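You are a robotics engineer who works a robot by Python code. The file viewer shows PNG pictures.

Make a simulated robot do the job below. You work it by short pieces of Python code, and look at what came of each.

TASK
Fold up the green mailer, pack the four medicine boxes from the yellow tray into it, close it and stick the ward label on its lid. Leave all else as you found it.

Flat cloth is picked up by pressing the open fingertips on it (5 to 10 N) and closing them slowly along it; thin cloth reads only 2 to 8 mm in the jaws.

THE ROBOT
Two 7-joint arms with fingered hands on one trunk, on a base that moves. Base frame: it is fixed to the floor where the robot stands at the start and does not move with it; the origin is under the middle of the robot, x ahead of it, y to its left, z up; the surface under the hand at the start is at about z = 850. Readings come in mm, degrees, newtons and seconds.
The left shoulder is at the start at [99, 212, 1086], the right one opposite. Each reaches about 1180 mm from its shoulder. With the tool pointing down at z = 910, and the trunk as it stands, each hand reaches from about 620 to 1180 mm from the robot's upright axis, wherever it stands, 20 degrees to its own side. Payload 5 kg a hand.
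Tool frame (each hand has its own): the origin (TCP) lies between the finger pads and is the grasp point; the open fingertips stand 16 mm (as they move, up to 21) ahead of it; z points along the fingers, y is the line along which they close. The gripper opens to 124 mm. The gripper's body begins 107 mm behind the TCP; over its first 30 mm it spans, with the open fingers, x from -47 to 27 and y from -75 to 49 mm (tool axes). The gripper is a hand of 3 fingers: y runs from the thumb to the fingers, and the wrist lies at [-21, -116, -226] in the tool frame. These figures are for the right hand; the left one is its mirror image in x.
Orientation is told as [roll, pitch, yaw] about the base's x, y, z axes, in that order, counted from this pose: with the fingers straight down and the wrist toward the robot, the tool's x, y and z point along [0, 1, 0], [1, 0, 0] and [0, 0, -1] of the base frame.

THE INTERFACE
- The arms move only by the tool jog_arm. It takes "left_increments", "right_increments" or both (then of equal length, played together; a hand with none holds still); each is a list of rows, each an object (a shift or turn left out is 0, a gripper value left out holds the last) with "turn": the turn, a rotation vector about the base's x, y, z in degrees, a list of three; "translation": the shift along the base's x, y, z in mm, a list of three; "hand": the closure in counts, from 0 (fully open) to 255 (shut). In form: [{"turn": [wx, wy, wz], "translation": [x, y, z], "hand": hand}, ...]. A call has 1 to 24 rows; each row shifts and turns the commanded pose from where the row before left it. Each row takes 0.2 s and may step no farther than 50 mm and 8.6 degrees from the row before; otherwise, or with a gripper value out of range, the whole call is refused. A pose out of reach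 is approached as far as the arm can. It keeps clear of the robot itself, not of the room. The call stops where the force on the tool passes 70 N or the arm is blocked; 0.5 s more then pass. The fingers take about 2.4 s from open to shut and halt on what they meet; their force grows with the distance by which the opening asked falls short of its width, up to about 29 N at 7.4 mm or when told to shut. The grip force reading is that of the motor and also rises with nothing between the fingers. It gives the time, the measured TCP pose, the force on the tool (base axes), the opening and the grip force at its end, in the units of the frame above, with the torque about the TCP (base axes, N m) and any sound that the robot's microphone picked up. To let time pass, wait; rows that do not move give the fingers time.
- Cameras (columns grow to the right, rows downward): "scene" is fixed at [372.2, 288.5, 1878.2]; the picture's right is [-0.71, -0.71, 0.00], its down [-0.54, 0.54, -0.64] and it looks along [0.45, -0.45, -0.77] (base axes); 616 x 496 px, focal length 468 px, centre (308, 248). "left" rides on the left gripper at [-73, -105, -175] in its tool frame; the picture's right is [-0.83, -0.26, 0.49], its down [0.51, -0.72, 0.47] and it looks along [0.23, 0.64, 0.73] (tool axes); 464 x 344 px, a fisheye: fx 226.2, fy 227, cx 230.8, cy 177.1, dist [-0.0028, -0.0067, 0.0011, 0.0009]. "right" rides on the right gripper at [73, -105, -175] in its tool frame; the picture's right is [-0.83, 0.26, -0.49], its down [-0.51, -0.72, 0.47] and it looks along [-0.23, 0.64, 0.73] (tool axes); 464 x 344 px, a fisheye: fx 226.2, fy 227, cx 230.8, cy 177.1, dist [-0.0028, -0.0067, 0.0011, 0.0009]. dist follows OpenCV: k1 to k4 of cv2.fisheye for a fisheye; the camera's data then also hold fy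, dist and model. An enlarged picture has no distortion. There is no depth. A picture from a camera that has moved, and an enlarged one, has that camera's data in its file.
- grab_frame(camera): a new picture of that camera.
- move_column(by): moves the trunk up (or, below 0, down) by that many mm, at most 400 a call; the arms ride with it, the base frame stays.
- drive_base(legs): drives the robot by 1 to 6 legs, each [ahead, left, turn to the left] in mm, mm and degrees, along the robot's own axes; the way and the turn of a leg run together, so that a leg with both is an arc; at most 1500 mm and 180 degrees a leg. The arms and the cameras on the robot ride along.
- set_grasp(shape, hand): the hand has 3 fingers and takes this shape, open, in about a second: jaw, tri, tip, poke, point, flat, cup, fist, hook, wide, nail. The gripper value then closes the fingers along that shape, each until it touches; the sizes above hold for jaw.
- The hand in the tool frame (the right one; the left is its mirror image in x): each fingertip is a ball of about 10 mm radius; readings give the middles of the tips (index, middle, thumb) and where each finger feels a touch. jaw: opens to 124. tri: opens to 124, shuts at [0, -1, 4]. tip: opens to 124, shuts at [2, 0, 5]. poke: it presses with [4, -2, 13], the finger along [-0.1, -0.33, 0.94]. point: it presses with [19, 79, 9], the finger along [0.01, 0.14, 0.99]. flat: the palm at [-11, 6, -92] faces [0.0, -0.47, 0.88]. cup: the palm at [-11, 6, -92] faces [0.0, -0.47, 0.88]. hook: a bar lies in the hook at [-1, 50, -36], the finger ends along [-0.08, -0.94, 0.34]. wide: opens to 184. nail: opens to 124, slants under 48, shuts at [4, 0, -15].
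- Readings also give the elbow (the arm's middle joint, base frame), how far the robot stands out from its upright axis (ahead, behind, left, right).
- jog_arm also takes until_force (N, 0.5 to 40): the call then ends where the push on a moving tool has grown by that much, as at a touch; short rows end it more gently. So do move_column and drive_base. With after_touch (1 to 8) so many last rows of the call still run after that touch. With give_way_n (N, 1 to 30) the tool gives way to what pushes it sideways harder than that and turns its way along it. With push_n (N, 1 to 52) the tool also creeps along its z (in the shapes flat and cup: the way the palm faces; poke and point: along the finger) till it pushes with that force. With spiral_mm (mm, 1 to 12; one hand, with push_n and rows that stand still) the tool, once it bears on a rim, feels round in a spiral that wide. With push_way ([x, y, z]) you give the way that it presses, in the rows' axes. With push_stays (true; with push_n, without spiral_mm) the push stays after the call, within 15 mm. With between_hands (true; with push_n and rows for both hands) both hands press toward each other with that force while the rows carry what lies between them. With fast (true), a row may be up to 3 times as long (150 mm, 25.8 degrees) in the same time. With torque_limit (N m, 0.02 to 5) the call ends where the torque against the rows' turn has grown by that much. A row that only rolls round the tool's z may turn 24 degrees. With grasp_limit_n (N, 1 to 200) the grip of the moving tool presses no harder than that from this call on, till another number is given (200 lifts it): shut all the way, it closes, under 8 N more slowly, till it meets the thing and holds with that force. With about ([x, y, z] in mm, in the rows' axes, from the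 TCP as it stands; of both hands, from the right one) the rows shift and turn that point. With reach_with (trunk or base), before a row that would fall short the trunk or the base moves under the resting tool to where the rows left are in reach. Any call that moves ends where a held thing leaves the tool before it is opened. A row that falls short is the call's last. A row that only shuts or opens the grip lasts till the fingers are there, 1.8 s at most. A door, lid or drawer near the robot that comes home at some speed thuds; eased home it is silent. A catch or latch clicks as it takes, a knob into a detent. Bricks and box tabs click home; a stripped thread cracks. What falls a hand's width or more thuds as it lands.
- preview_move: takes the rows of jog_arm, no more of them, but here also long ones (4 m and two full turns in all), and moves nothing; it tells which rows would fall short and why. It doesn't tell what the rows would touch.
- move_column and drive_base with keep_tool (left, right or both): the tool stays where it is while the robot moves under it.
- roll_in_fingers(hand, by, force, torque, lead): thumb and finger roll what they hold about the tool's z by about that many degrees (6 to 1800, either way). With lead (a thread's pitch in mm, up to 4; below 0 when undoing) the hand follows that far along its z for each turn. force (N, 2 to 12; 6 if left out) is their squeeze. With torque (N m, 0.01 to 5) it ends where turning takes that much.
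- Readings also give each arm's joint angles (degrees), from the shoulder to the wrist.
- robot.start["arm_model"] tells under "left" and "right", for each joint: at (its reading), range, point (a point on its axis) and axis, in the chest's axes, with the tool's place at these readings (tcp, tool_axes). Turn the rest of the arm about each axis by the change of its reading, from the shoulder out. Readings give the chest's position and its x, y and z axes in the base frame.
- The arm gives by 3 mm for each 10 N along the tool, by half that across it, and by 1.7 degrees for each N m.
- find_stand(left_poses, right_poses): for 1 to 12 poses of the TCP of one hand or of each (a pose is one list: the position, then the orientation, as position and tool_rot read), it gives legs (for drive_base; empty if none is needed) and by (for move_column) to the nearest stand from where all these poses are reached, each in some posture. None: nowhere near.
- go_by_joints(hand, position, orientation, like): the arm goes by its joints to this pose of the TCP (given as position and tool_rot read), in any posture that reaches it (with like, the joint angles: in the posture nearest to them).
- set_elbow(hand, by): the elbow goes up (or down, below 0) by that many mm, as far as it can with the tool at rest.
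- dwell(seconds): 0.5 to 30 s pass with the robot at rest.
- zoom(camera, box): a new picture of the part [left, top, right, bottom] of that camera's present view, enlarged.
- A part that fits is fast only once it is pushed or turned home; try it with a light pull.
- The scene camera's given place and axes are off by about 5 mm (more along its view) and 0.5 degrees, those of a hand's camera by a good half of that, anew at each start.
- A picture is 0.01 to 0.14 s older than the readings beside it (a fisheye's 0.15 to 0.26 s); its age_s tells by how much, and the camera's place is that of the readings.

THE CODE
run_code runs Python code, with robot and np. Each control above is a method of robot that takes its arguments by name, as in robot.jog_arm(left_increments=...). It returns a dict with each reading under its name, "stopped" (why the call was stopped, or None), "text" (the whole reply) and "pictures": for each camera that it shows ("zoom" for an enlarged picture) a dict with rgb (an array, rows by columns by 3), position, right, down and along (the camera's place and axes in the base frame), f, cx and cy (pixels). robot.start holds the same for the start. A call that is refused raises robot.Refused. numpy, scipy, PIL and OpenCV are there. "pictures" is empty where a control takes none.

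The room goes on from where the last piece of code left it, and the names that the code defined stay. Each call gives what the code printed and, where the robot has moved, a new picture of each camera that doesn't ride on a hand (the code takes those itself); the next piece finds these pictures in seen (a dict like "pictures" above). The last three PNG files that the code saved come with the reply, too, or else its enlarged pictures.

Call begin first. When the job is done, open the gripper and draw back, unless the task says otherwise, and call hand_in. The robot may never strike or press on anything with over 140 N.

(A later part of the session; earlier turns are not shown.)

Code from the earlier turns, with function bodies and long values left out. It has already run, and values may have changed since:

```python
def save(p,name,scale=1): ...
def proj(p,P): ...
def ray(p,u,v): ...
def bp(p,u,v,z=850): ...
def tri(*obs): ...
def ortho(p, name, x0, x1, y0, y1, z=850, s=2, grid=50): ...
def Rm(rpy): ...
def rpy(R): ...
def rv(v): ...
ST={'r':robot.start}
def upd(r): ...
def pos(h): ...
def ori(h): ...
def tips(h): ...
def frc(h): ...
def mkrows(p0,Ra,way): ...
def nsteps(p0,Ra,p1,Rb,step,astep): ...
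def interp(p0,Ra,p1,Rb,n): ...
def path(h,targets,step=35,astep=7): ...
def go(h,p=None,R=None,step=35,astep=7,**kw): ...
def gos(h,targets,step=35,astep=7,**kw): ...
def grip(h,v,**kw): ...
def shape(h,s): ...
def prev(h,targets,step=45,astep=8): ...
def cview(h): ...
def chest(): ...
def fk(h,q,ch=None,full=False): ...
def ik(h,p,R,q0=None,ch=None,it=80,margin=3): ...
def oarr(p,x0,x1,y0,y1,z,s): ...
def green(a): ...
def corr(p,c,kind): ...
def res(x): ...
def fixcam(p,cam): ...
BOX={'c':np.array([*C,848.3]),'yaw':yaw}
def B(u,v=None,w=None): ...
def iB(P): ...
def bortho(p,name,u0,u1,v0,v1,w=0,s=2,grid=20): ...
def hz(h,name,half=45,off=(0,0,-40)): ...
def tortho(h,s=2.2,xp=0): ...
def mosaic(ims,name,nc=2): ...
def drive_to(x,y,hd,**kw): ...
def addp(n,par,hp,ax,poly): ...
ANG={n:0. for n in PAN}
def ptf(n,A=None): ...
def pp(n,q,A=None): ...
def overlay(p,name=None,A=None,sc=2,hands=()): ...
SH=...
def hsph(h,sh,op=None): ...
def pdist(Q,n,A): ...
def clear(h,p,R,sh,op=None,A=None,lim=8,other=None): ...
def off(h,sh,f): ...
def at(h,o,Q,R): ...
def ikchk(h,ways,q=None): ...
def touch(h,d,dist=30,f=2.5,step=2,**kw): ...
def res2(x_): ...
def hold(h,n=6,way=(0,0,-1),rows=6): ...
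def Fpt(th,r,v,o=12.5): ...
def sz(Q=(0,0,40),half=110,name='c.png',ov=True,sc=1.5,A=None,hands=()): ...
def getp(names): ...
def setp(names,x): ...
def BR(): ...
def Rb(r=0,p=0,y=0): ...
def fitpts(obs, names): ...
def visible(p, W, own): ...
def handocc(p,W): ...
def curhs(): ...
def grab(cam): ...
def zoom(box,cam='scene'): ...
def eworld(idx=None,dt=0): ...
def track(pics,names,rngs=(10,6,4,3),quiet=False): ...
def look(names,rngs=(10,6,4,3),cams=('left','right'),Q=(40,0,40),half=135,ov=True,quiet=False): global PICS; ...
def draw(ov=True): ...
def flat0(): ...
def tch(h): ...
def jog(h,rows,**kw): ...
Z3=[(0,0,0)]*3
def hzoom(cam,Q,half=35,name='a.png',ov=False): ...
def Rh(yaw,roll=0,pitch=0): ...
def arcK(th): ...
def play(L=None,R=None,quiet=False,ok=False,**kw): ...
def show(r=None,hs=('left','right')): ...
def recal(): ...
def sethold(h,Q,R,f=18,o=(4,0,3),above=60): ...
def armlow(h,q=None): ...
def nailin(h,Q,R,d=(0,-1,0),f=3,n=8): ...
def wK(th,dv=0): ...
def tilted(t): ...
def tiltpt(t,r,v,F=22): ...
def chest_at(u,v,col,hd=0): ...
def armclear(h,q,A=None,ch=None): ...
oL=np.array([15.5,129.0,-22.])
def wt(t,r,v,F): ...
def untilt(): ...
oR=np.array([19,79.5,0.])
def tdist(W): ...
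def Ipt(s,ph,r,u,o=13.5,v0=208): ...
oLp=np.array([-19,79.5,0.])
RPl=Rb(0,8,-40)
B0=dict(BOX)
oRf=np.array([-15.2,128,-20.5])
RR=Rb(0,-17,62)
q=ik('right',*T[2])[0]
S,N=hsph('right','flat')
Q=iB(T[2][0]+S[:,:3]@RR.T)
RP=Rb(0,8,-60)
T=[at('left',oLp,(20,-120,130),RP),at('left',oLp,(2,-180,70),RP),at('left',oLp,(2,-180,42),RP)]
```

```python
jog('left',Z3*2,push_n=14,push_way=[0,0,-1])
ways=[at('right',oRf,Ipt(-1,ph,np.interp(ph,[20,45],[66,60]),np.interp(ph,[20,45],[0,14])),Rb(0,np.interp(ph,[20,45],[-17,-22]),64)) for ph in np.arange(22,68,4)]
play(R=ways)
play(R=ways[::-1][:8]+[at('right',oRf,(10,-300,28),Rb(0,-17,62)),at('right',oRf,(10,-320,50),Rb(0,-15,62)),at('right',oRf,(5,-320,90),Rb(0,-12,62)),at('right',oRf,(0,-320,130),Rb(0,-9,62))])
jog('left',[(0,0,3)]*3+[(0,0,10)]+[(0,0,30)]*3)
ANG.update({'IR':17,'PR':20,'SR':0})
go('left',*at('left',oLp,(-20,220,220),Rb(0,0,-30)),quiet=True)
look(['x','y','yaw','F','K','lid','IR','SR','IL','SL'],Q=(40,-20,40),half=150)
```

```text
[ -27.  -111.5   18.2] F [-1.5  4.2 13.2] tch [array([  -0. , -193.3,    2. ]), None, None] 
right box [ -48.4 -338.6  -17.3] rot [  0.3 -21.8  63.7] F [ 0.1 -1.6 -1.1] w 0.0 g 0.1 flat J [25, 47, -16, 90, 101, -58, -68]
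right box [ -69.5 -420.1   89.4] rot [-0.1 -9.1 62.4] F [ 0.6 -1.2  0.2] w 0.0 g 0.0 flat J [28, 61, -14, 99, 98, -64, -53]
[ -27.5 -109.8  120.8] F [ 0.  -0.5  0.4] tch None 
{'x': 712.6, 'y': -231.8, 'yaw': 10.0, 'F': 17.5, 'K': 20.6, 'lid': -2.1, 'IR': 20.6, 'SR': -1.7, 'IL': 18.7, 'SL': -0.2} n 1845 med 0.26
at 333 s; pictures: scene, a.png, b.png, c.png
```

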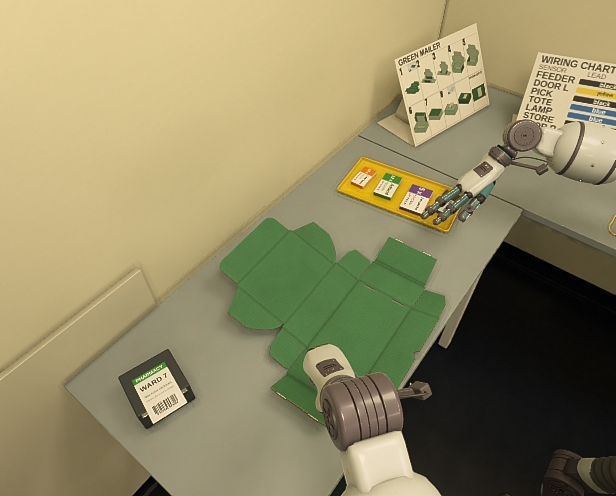

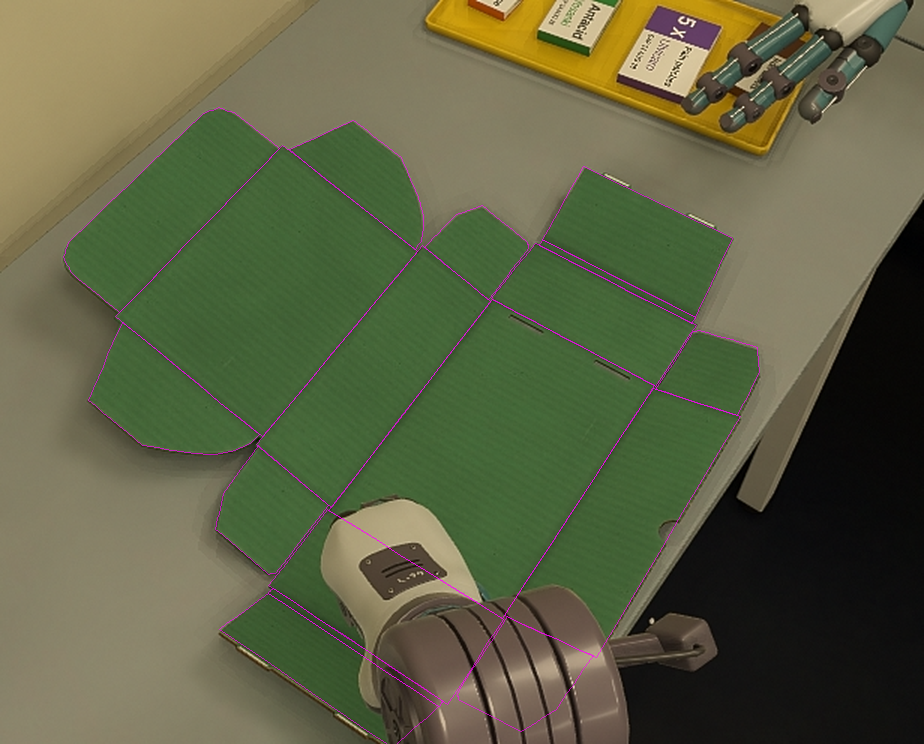

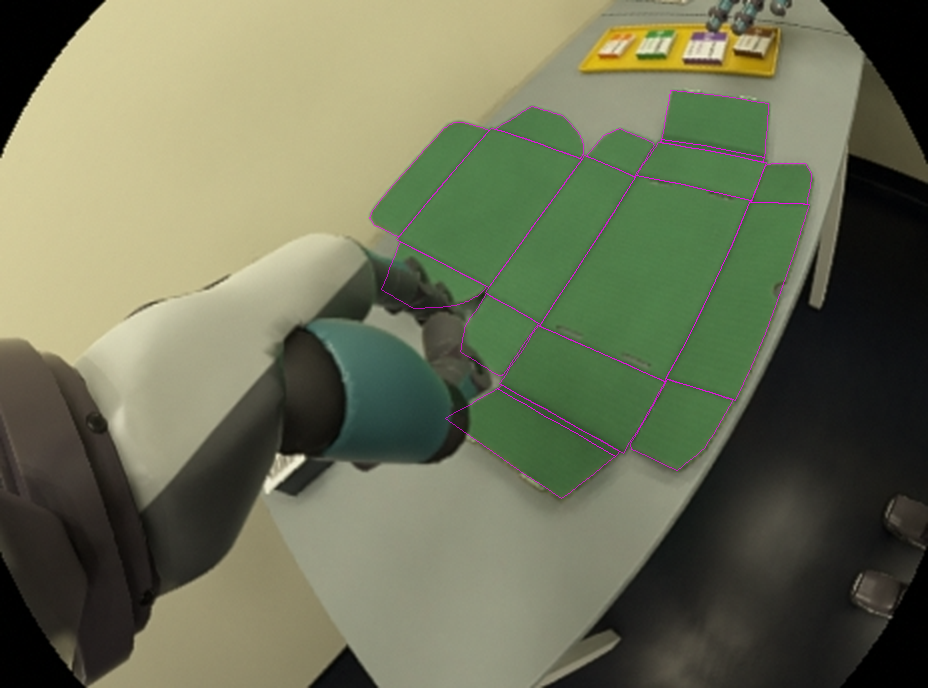

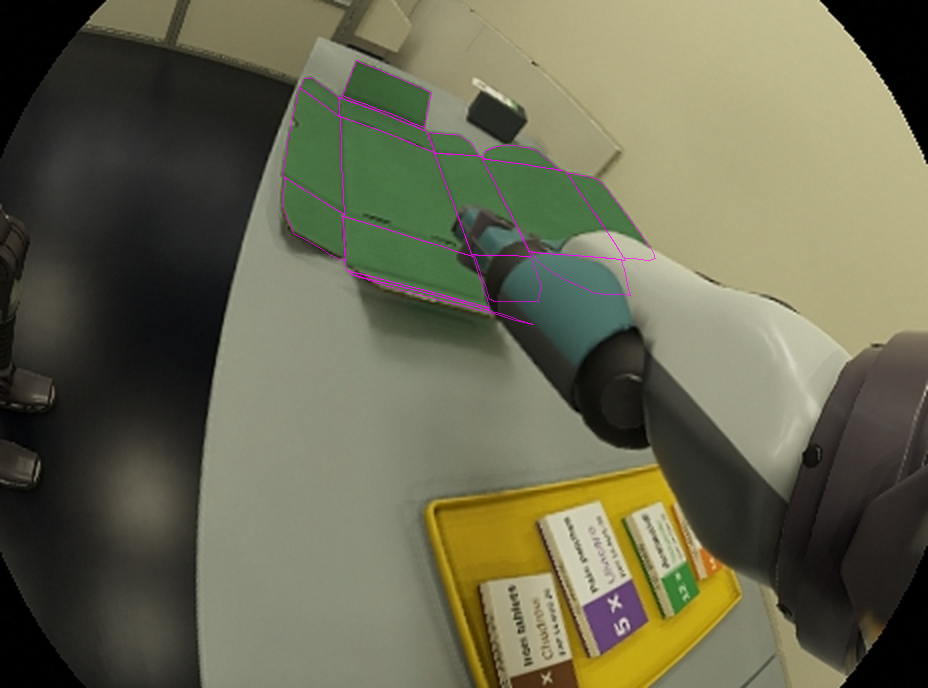

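```python
shape('right','jaw');shape('left','flat')
gos('right',[at('right',(4,0,3),(0,-200,170),Rh(70,0,0)),at('right',(4,0,3),(5,0,90),Rh(85,-3,-1.8))],quiet=True)
sethold('right',(5,0),Rh(85,-3,-1.8),f=20)
RL=Rb(0,-20,-40)
T=[at('left',oL,(-150,170,150),Rb(0,-12,-40)),at('left',oL,(-185,50,80),RL),at('left',oL,(-180,45,11),RL),at('left',oL,(-151,32,11),RL)]
prev('left',T)
gos('left',T[:3],quiet=True);go('left',*T[3],step=8)
def wF(th,v=32): return at('left',oL,Fpt(th,np.interp(th,[20,45],[71,63]),v,o=14),Rb(0,np.interp(th,[20,90,130],[-20,-15,0]),-40))
print(clear('left',*wF(90),'flat',A={'F':90},other=('right',pos('right'),ori('right'),'jaw',None)))
for a,b in((22,62),(66,90)):
    play(L=[wF(t) for t in np.arange(a,b+1,4)],quiet=True)
    r=upd(robot.dwell(seconds=1));print(b,np.array(r['left_mean force'])@BR(),np.array(r['right_mean force'])@BR())
ANG['F']=88;look(['x','y','yaw','F'],Q=(-40,0,40),half=100)
play(L=[wF(t) for t in np.arange(86,41,-4)],quiet=True)
ANG['F']=62;look(['x','y','yaw','F'],Q=(-40,0,40),half=100,rngs=(20,12,8,5,3));print(tch('left'))
```

```text
right box [ -69.9 -418.9   90.5] rot [-0.1 -9.1 62.6] F [ 0.1  0.4 -0.1] w 118.3 g 0.1 jaw J [28, 61, -14, 99, 98, -64, -53]
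[[9.6, 69.6, 3.9], [-16.0, 74.4, 5.0], [8.3, -66.0, 4.3]]
left box [-80.8 276.1 219.7] rot [ -0.2   0.4 -30.3] F [ 0.3 -0.2  0.3] w 119.2 g 0.0 flat J [44, 60, -22, 121, 66, -76, 10]
[[-16.1, 115.2, -26.0], [15.7, 122.4, -15.1], [-51.9, 69.2, -57.8]]
[ 7.7 -1.5 15.9] F [-0.7 -1.6 17.8] tch [None, array([24.9, 74. ,  2.7]), array([ -1.1, -80.4,   3.1])] 
every row is in reach
left fingertips at the last pose, as now bent (base frame): [[533.0, -246.0, 866.0], [560.0, -226.0, 864.0], [468.0, -249.0, 876.0]]
left box [-246.8   93.7  -52.2] rot [ -0.1 -20.1 -39.8] F [-1.6 -0.6 -1.2] w 0.1 g 0.1 flat J [2, 47, -29, 127, 25, -32, 8]
{'F:mdT': 5.5}
62 [-3.   0.  -4.7] [ 0.4 -3.2 20. ]
90 [-2.7 -1.1  0.1] [ 0.9 -3.  19.3]
{'x': 712.3, 'y': -230.0, 'yaw': 9.7, 'F': 92.3} n 897 med 0.35
{'x': 714.0, 'y': -230.7, 'yaw': 9.7, 'F': 65.4} n 907 med 0.3
None
at 364 s; pictures: scene, a.png, b.png, c.png
```

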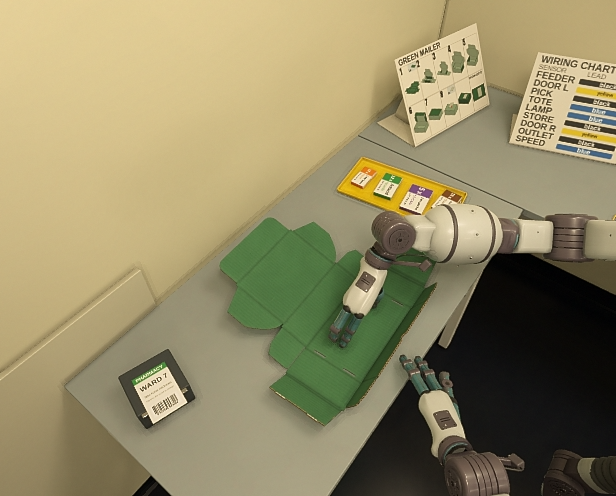

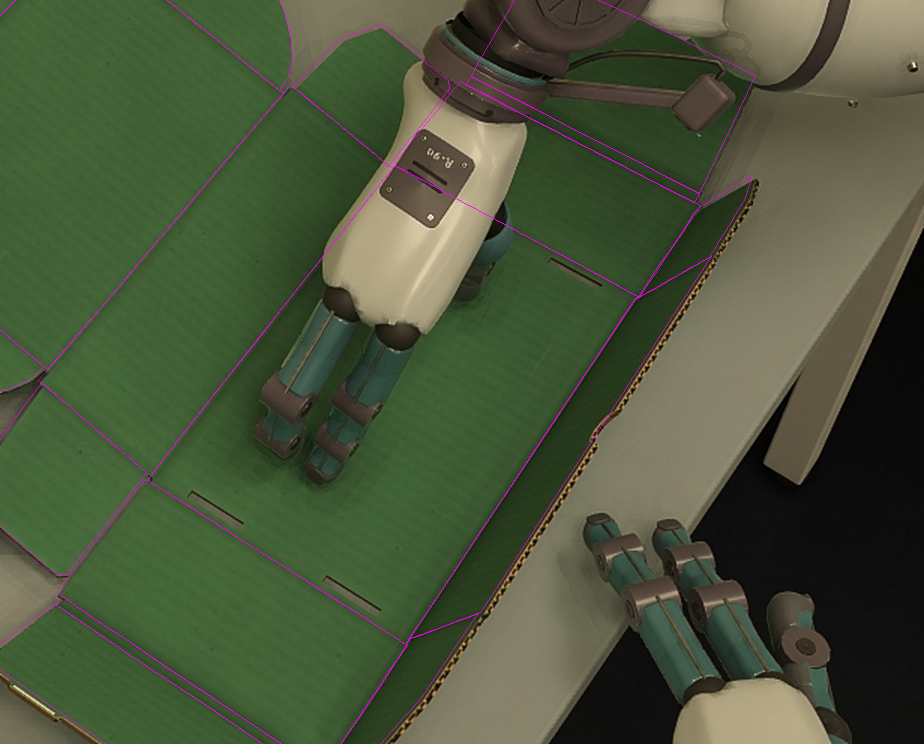

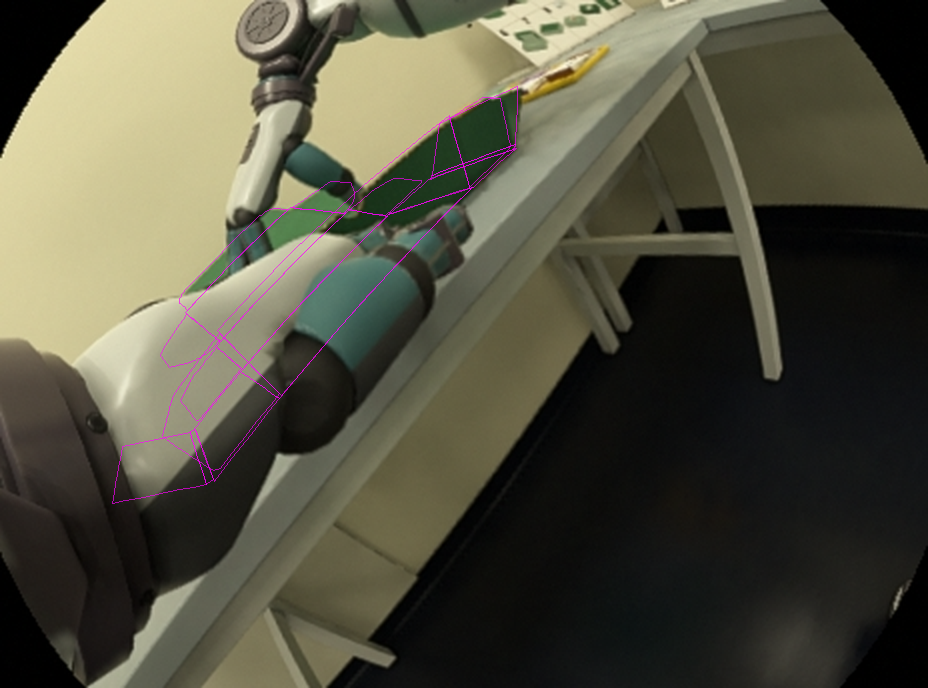

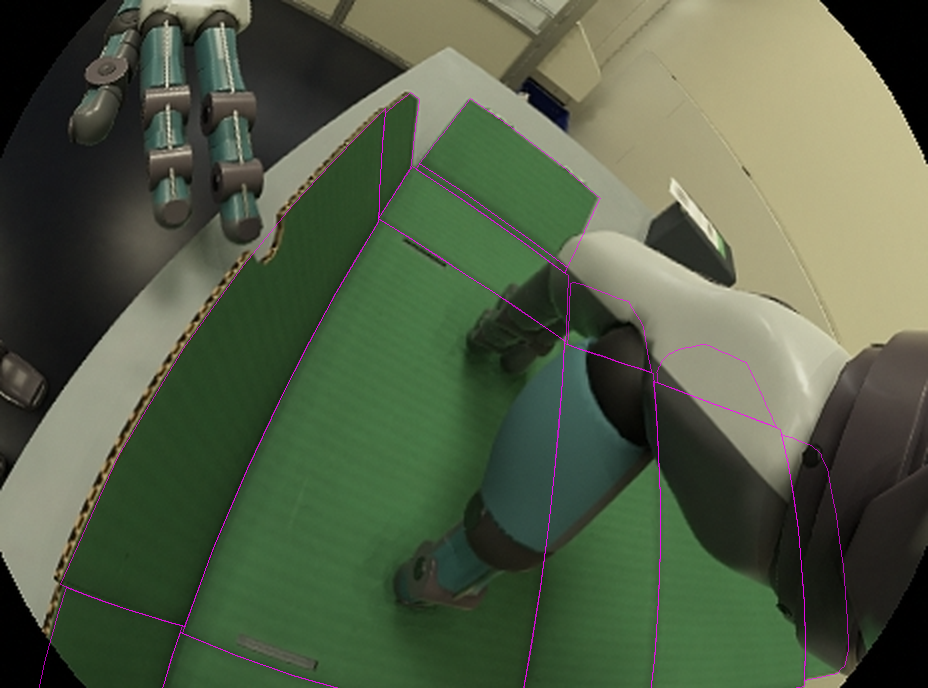

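```python
S1=grab('scene')
print([iB(bp(S1,u,v,849)).round() for u,v in((200,265),(250,221),(300,177))])
go('left',*at('left',oL,(-170,120,150),Rb(0,-10,-40)),quiet=True)
for yw,ro,u in((60,-18,-22),(55,-22,-20),(70,-24,-28),(60,-22,-25)):
    w=at('right',(4,0,3),(u,0,11),Rh(yw,ro));A={'K':118,'lid':3};q=ik('right',*w)[0]
    print(yw,ro,u,{k:v for k,v in clear('right',*w,'jaw',A=A,lim=20).items() if not k.startswith(('table','base'))},armclear('right',q,A),q)
oH=np.array([-12,42,-19.])
def Kpt(ps,r,v,o=12.5):
    t=np.radians(ps);return np.array([79.5+r*np.cos(t)+o*np.sin(t),v,r*np.sin(t)-o*np.cos(t)])
TH=[at('left',oH,(383,0,150),Rb(0,-8,-10)),at('left',oH,(383,0,76),Rb(0,-8,-10))]+[at('left',oH,Kpt(p,286,0),Rb(0,-8-(p-19)*0.3,-10)) for p in(19,40,60,80)]
ikchk('left',TH)
print(pp('T',(383,0,0)))
```

```text
[array([469.,  85.,  -2.]), array([ 463., -126.,   -2.]), array([ 456., -376.,   -2.])]
60 -18 -22 {'F:th2': 16.9, 'F:th3': 16.9, 'F:thT': 16.8, 'K:md1': 12.2, 'K:md2': 12.2, 'K:md3': 18.7, 'lid:md1': 11.0, 'lid:md2': 11.0, 'lid:palm': 7.4, 'lid:collar': 13.9, 'T:collar': 13.2, 'T:wrist': -16.1} ('T', 29, 'tab', 128) [ 51.7  28.3 -56.  105.1  32.  -64.5  -5.1]
55 -22 -20 {'F:th1': 15.9, 'F:th2': 13.0, 'F:th3': 13.0, 'F:thT': 13.6, 'K:md1': 7.7, 'K:md2': 7.7, 'K:md3': 12.9, 'lid:md1': 6.9, 'lid:md2': 6.9, 'lid:palm': 9.2, 'T:wrist': 0.9} ('T', 45, 'tab', 124) [ 50.3  26.7 -56.2 106.5  22.8 -67.5   0.1]
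70 -24 -28 {'F:th1': 15.7, 'F:th2': 18.7, 'F:th3': 18.9, 'T:wrist': -1.7} ('T', 45, 'tab', 125) [ 50.   29.4 -55.5 106.9  32.9 -61.1 -16.9]
60 -22 -25 {'F:th1': 14.1, 'F:th2': 12.8, 'F:th3': 12.8, 'F:thT': 14.1, 'K:md1': 18.3, 'K:md2': 18.3, 'lid:md1': 16.2, 'lid:md2': 16.2, 'lid:palm': 16.0, 'T:wrist': 0.4} ('T', 45, 'tab', 125) [ 50.2  27.9 -56.  106.9  26.6 -65.3  -5. ]
[ 80   5 -44  39  31 -51  14] 0.0 0.0
[ 79   2 -49  30  35 -41  13] 0.0 0.0
[ 76   9 -54  44  34 -47  22] 0.0 0.0
[ 73  18 -55  69  28 -55  34] 0.0 0.0
[ 71  26 -55  90  22 -62  43] 0.0 0.0
[ 66  33 -54 108  15 -67  51] 0.0 0.0
[366.4   0.   99. ]
at 368 s; pictures: scene
```

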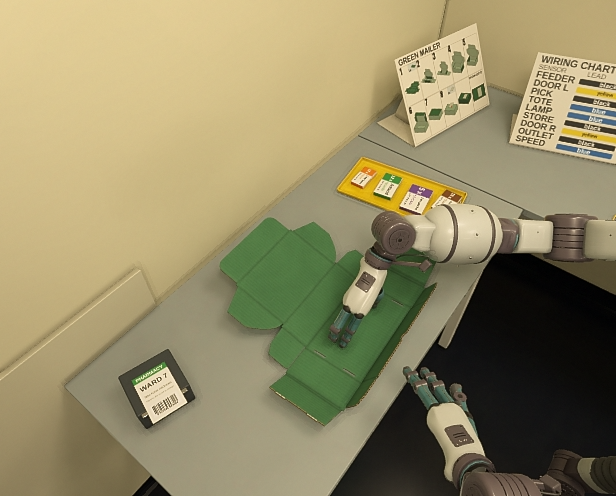

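```python
def body(h,q,p,R,sh,op=None):
    S,N=hsph(h,sh,op);S=S.copy();S[:,:3]=p+S[:,:3]@R.T
    pts=fk(h,q,full=True)[2];ts=np.linspace(0,0.85,10)
    A=np.c_[[pts[4]*(1-t)+pts[5]*t for t in ts],np.interp(ts,[0,0.25,0.55,0.85],[45,66,72,50])]
    return np.r_[S,A,[[*pts[3],70]]]
def a2a(h,w,sh,q=None):
    o='left' if h=='right' else 'right';q=ik(h,*w[:2],q,it=40)[0];so=ST['r'][o+'_shape']
    A=body(h,q,w[0],w[1],sh);Bq=body(o,ST['r'][o+'_joint angles'],pos(o),ori(o),so if so in SH else 'jaw')
    return round(float((np.linalg.norm(A[:,None,:3]-Bq[None,:,:3],axis=2)-A[:,3:4]-Bq[:,3]).min()))
jog('right',[(0,0,8),(0,0,15)])
sethold('right',(-24,0),Rh(60,-24,-1.5),f=20,above=35)
shape('left','hook')
TH=[at('left',oH,(0,230,220),Rb(0,-8,-20)),at('left',oH,(250,100,220),Rb(0,-8,-10)),at('left',oH,(385,35,150),Rb(0,-8,-8)),at('left',oH,(385,35,76),Rb(0,-8,-8))]
def wH(p): return at('left',oH,Kpt(p,287,35),Rb(0,-8-(p-19)*0.3,-8-(p-19)*0.3))
print([a2a('left',w,'hook') for w in TH+[wH(p) for p in(40,60,70,80,90)]])
print(clear('left',*wH(18.5),'hook'))
prev('left',TH)
```

```text
[ 6.5 -0.4 27.2] F [ 0.  -0.3  0.5] tch None 
[-21.8  -0.7  14. ] F [ 0.  -1.4 17.2] tch [array([ 6.6, 65.1,  2.2]), None, array([-62.7, -73.7,   2. ])] 
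left box [-275.6  188.1  107.5] rot [  0.6 -10.2 -39.7] F [ 0.1 -0.4  0.3] w 39.9 g 0.0 hook J [1, 72, -14, 143, 43, -43, 20]
[[-12.3, 43.1, -18.9], [14.8, 48.2, -10.7], [-59.9, 61.9, -51.8]]
[176, 200, 154, 110, 148, 148, 131, 119, 114]
{'T:thT': 5.4, 'T:ix2': 0.4, 'T:ix3': 2.7, 'T:ixT': 3.9}
every row is in reach
left fingertips at the last pose, as now bent (base frame): [[1088.0, -132.0, 928.0], [1093.0, -105.0, 921.0], [1103.0, -182.0, 961.0]]
at 380 s; pictures: scene
```

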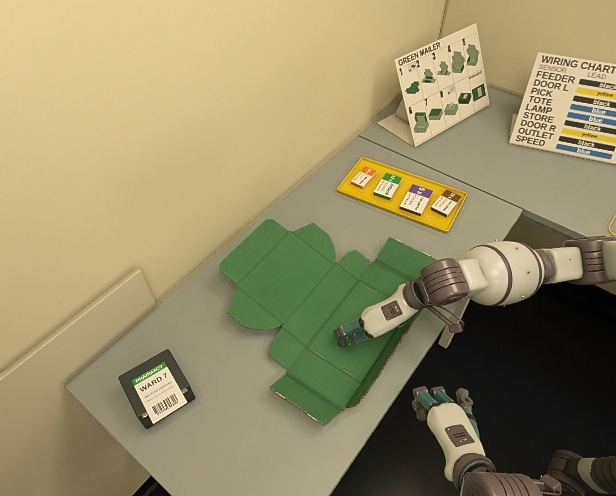

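```python
track([sz(name=None,half=140),grab('right')],['x','y','yaw','K','lid','T','F']);print(pp('T',(383,0,0)))
gos('left',TH)
def wH(p,r=290): return at('left',oH,Kpt(p,r,35),Rb(0,-8-(p-19)*0.3,-8-(p-19)*0.3))
go('left',*wH(17.5),step=6);print(tch('left'))
play(L=[wH(p) for p in np.arange(19,51,1.5)])
ANG.update({'K':40,'lid':10,'T':3});look(['x','y','yaw','K','lid','T'],Q=(100,0,100),half=140);print(tch('left'))
```

```text
{'x': 713.7, 'y': -230.1, 'yaw': 9.7, 'K': 20.8, 'lid': -4.7, 'T': -0.3, 'F': 65.3} n 1043 med 0.37
[369.3   0.   89.6]
left box [348.8  49.9  49.5] rot [-0.3 -8.1 -8. ] F [-0.6 -0.3  0.2] w 39.9 g 0.1 hook J [77, 3, -39, 31, 28, -43, 11]
left box [323.1  52.6  52.9] rot [ 0.2 -7.4 -7.5] F [ 0.6 -0.   1. ] w 39.9 g 0.1 hook J [73, 7, -42, 43, 26, -49, 17]
None
left box [243.5  57.2 183.7] rot [  0.1 -17.7 -17.8] F [ 0.8 -0.2 -0.9] w 39.9 g 0.1 hook J [65, 21, -39, 79, 31, -57, 16]
{'x': 713.3, 'y': -230.3, 'yaw': 9.7, 'K': 44.9, 'lid': 6.1, 'T': 3.3} n 853 med 0.32
[array([266.8,  36.3, 220.4]), None, None]
at 398 s; pictures: scene, a.png, b.png, c.png
```

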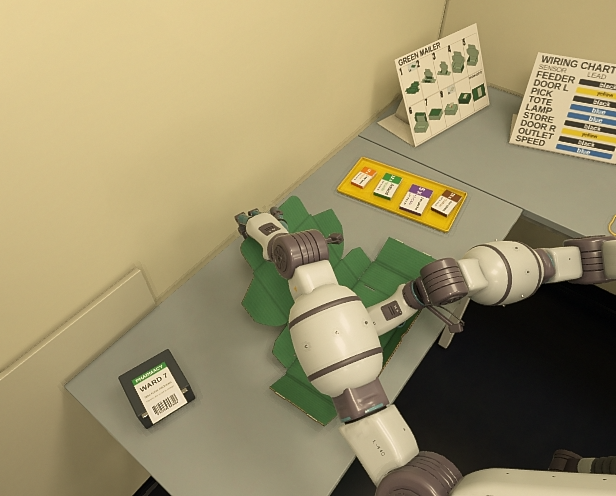

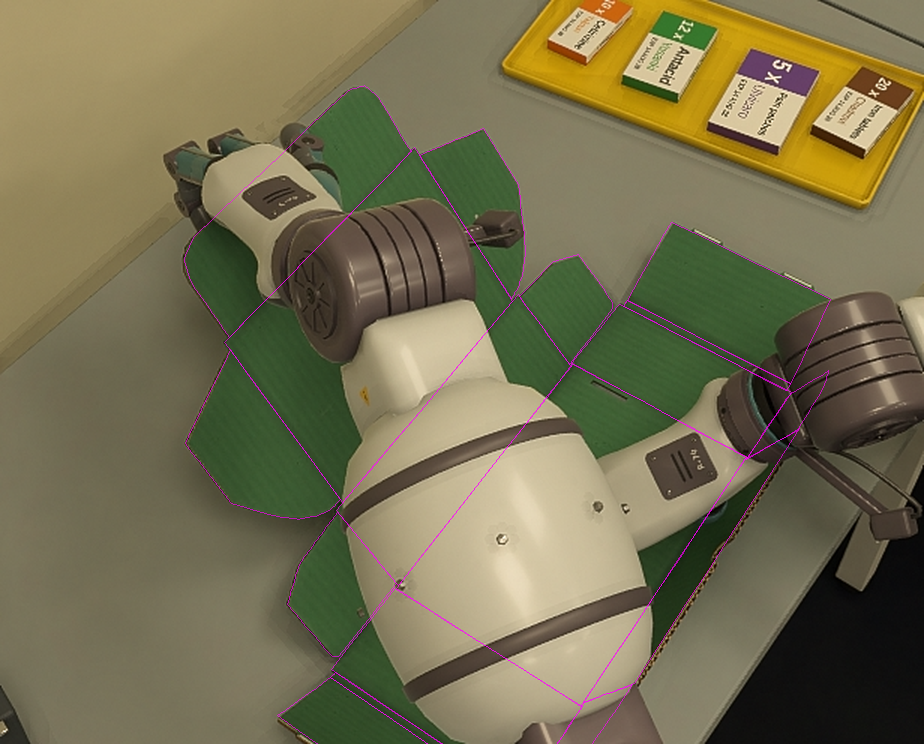

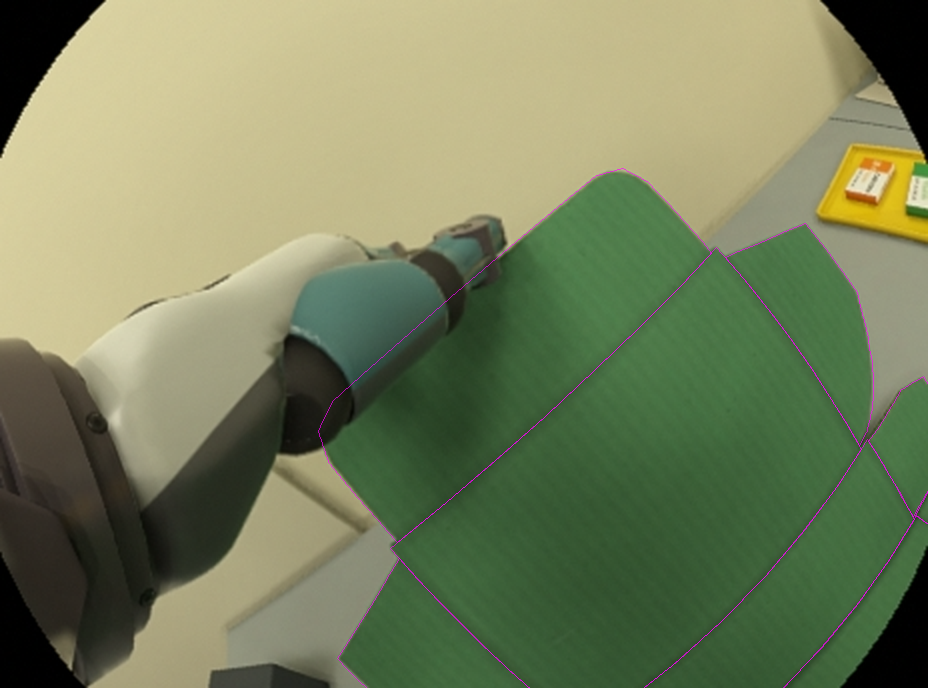

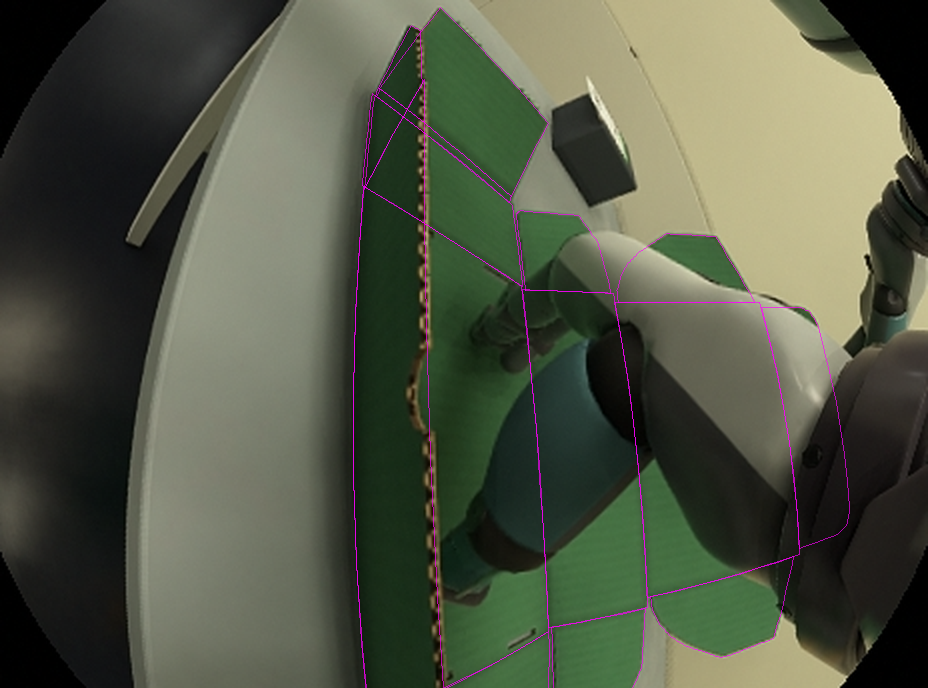

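```python
def wH(p,r=290): return at('left',oH,Kpt(p,r,np.interp(p,[50,100],[35,60])),Rb(0,np.interp(p,[19,50,100,130],[-8,-17,-28,-30]),np.interp(p,[19,50,100],[-8,-17,-35])))
print([(p,a2a('left',wH(p),'hook')) for p in(70,90,100,110,120,125)]);ikchk('left',[wH(p) for p in(70,90,100,110,120,125)])
print(clear('left',*wH(96),'hook',A={'K':91}))
play(L=[wH(p) for p in np.arange(52,97,2)])
ANG.update({'K':91});look(['x','y','yaw','K','lid','T'],Q=(50,0,140),half=140);print(tch('left'))
for k in(105,110,115,118):print(k,{k_:v for k_,v in clear('right',pos('right'),ori('right'),'jaw',A={'K':k},lim=12).items() if not k_.startswith(('table','base'))})
```

```text
[(70, 144), (90, 143), (100, 125), (110, 85), (120, 47), (125, 32)]
[ 62  30 -39  96  38 -58  17] 0.0 0.0
[ 56  40 -37 111  44 -54  17] 0.0 0.0
[ 52  45 -37 117  47 -50  16] 0.0 0.0
[ 46  49 -36 124  43 -48  21] 0.0 0.0
[ 40  52 -35 130  37 -46  25] 0.0 0.0
[ 36  53 -34 132  34 -45  27] 0.0 0.0
{'T:ixT': 1.7}
left box [ 44.3  84.  254.1] rot [  0.2 -27.2 -33.1] F [ 0.4 -0.6  0. ] w 39.9 g 0.0 hook J [50, 40, -32, 115, 45, -55, 14]
{'x': 713.6, 'y': -230.9, 'yaw': 9.8, 'K': 88.9, 'lid': 8.7, 'T': 2.9} n 1254 med 0.34
[array([ 52.7,  60.3, 288.9]), None, None]
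105 {'F:th1': 11.2, 'F:th2': 11.6, 'F:th3': 11.6}
110 {'F:th1': 11.2, 'F:th2': 11.6, 'F:th3': 11.6}
115 {'F:th1': 11.2, 'F:th2': 11.6, 'F:th3': 11.6, 'T:wrist': -0.5}
118 {'F:th1': 11.2, 'F:th2': 11.6, 'F:th3': 11.6, 'T:wrist': -16.0}
at 406 s; pictures: scene, a.png, b.png, c.png
```

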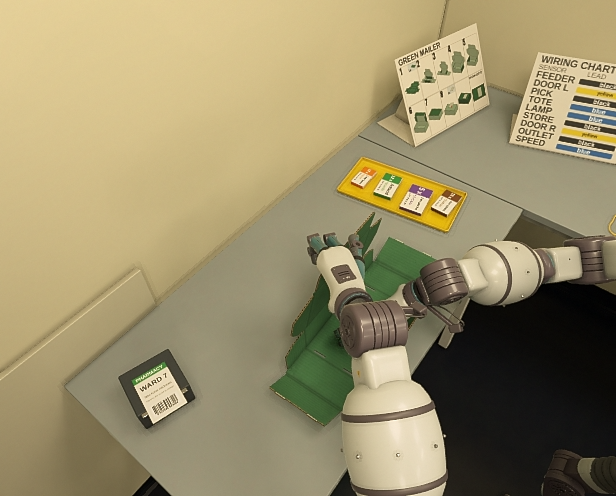

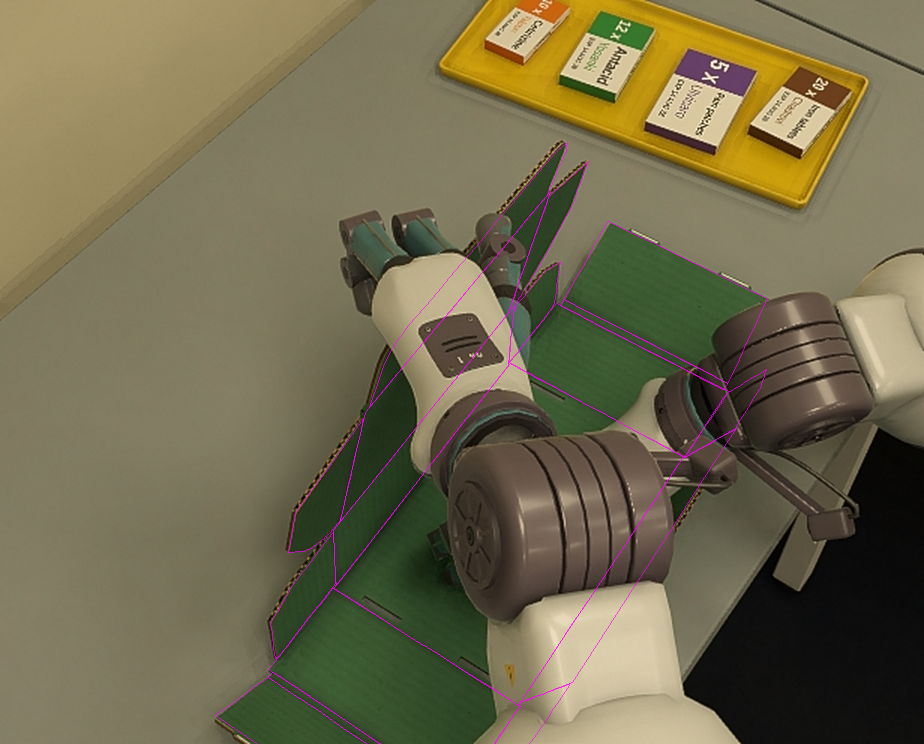

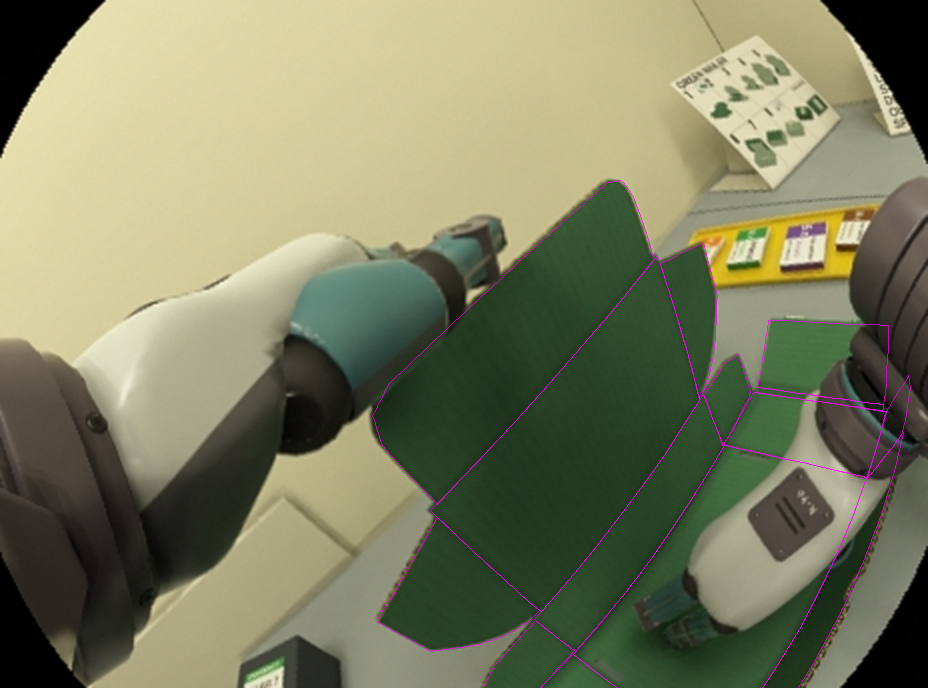

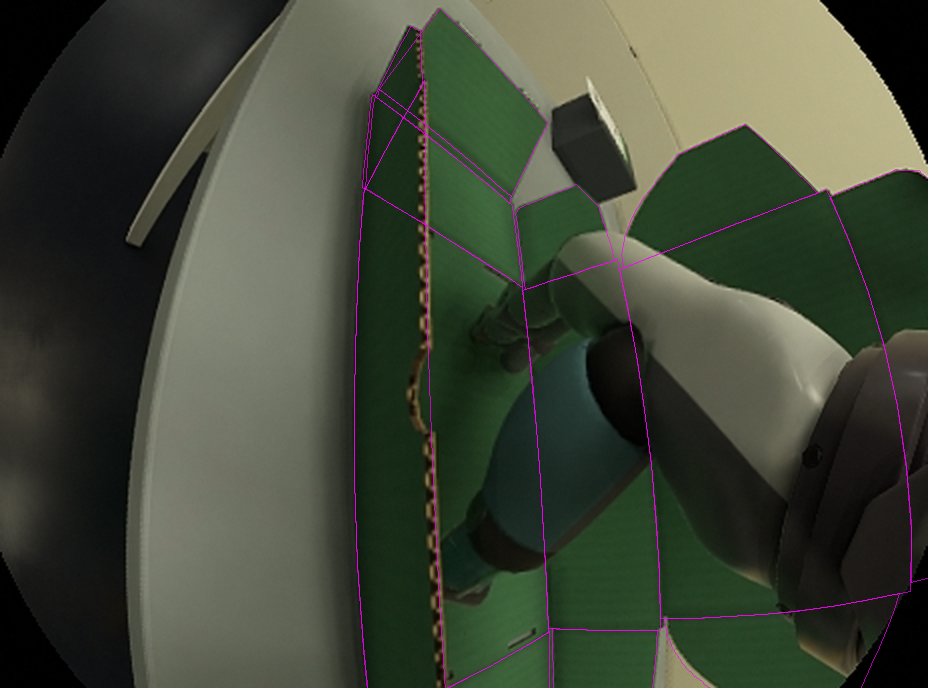

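```python
play(L=[wH(p,291) for p in np.arange(94,47,-3)],quiet=True);print(tch('left'))
ANG.update({'K':62,'lid':-3,'T':0});look(['x','y','yaw','K','lid','T'],Q=(100,0,120),half=140,rngs=(20,12,8,5,3))
print(iB(tips('left')),pp('T',(383,0,0)))
```

```text
[None, None, array([265.9, -12.7, 240.5])]
{'x': 713.2, 'y': -230.1, 'yaw': 9.8, 'K': 53.9, 'lid': -3.7, 'T': 2.6} n 812 med 0.34
[[280.3  34.  214.2]
 [294.1  57.6 208.1]
 [274.  -15.6 249.3]] [266.9   0.  238.6]
at 414 s; pictures: scene, a.png, b.png, c.png
```

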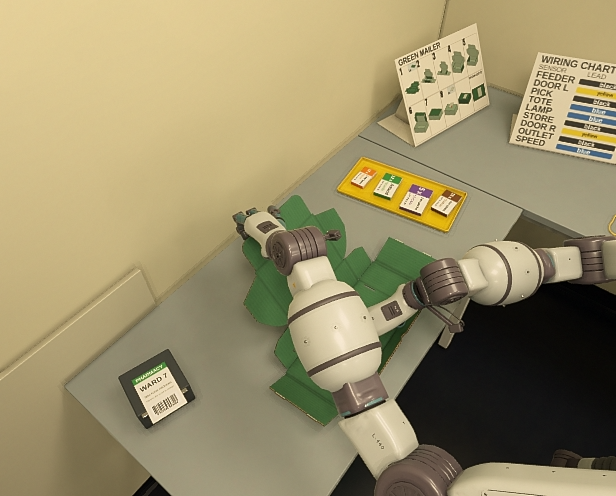

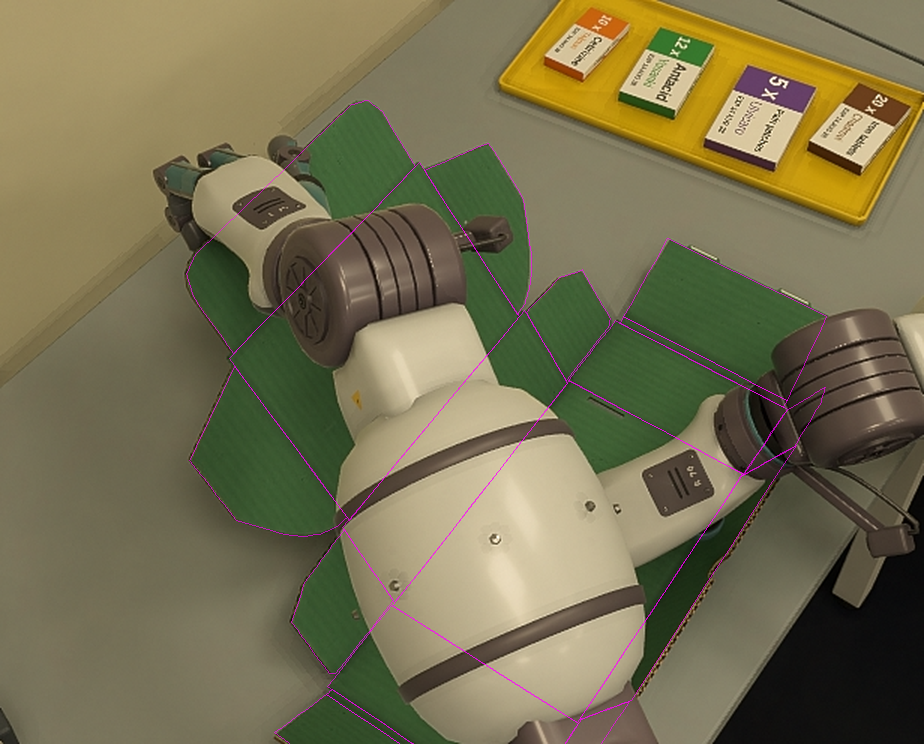

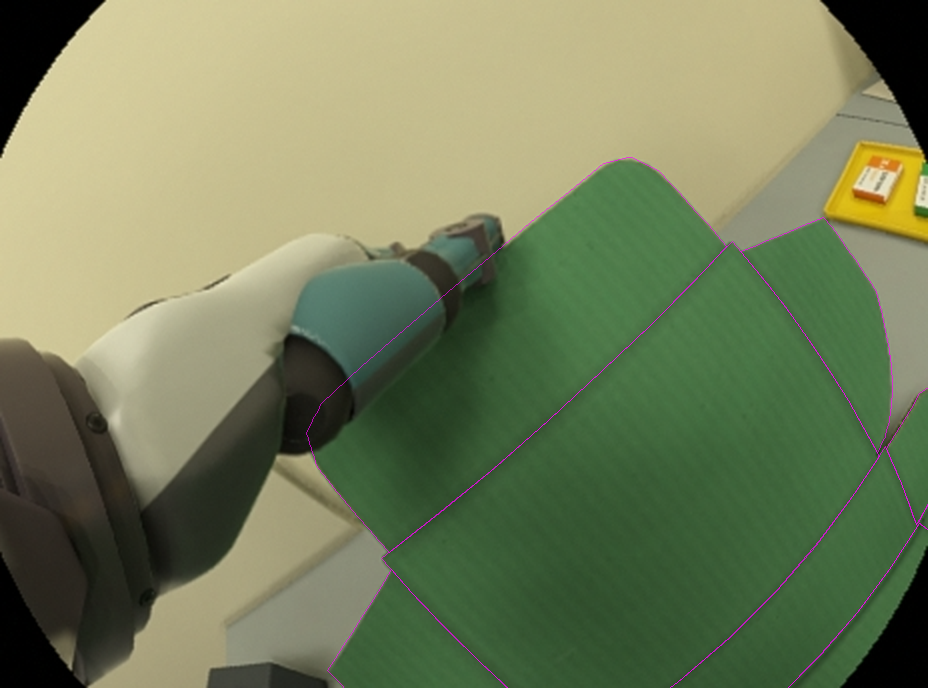

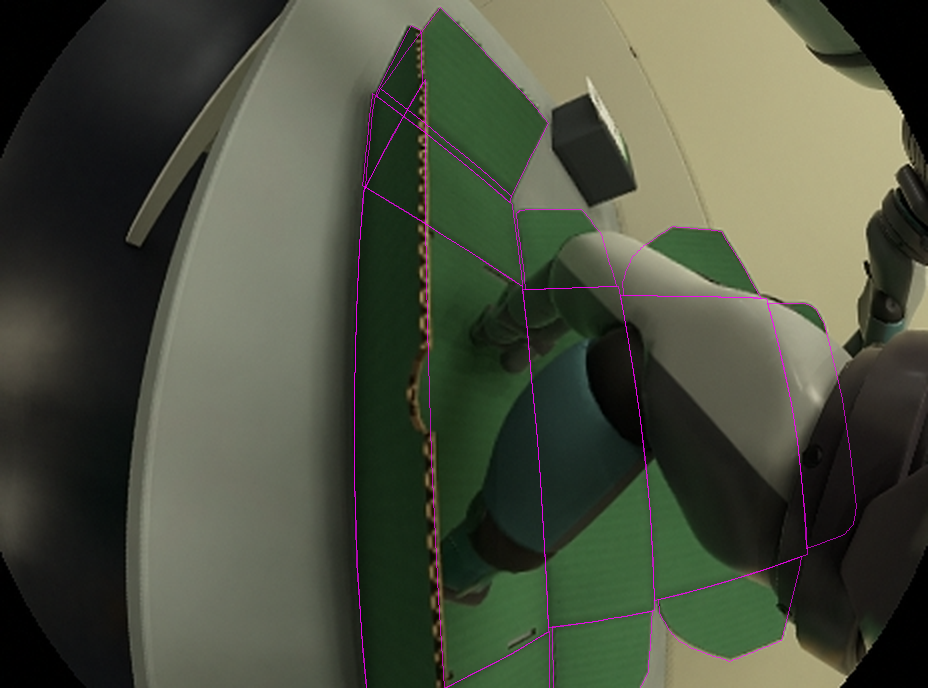

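```python
jog('left',[(2,0,5)]*4+[(5,0,10)]*3+[(0,10,20)]*2)
go('left',*at('left',oH,(230,260,330),Rb(0,-15,-50)),quiet=True)
ANG.update({'K':60});look(['x','y','yaw','K','lid','T','F'],Q=(80,0,120),half=150,rngs=(20,12,8,5,3))
```

```text
[272.7  76.  271.6] F [-0.2  0.5  0. ] tch None 
{'x': 713.9, 'y': -230.7, 'yaw': 9.8, 'K': 54.5, 'lid': -4.5, 'T': 3.7, 'F': 64.2} n 1536 med 0.29
at 422 s; pictures: scene, a.png, b.png, c.png
```

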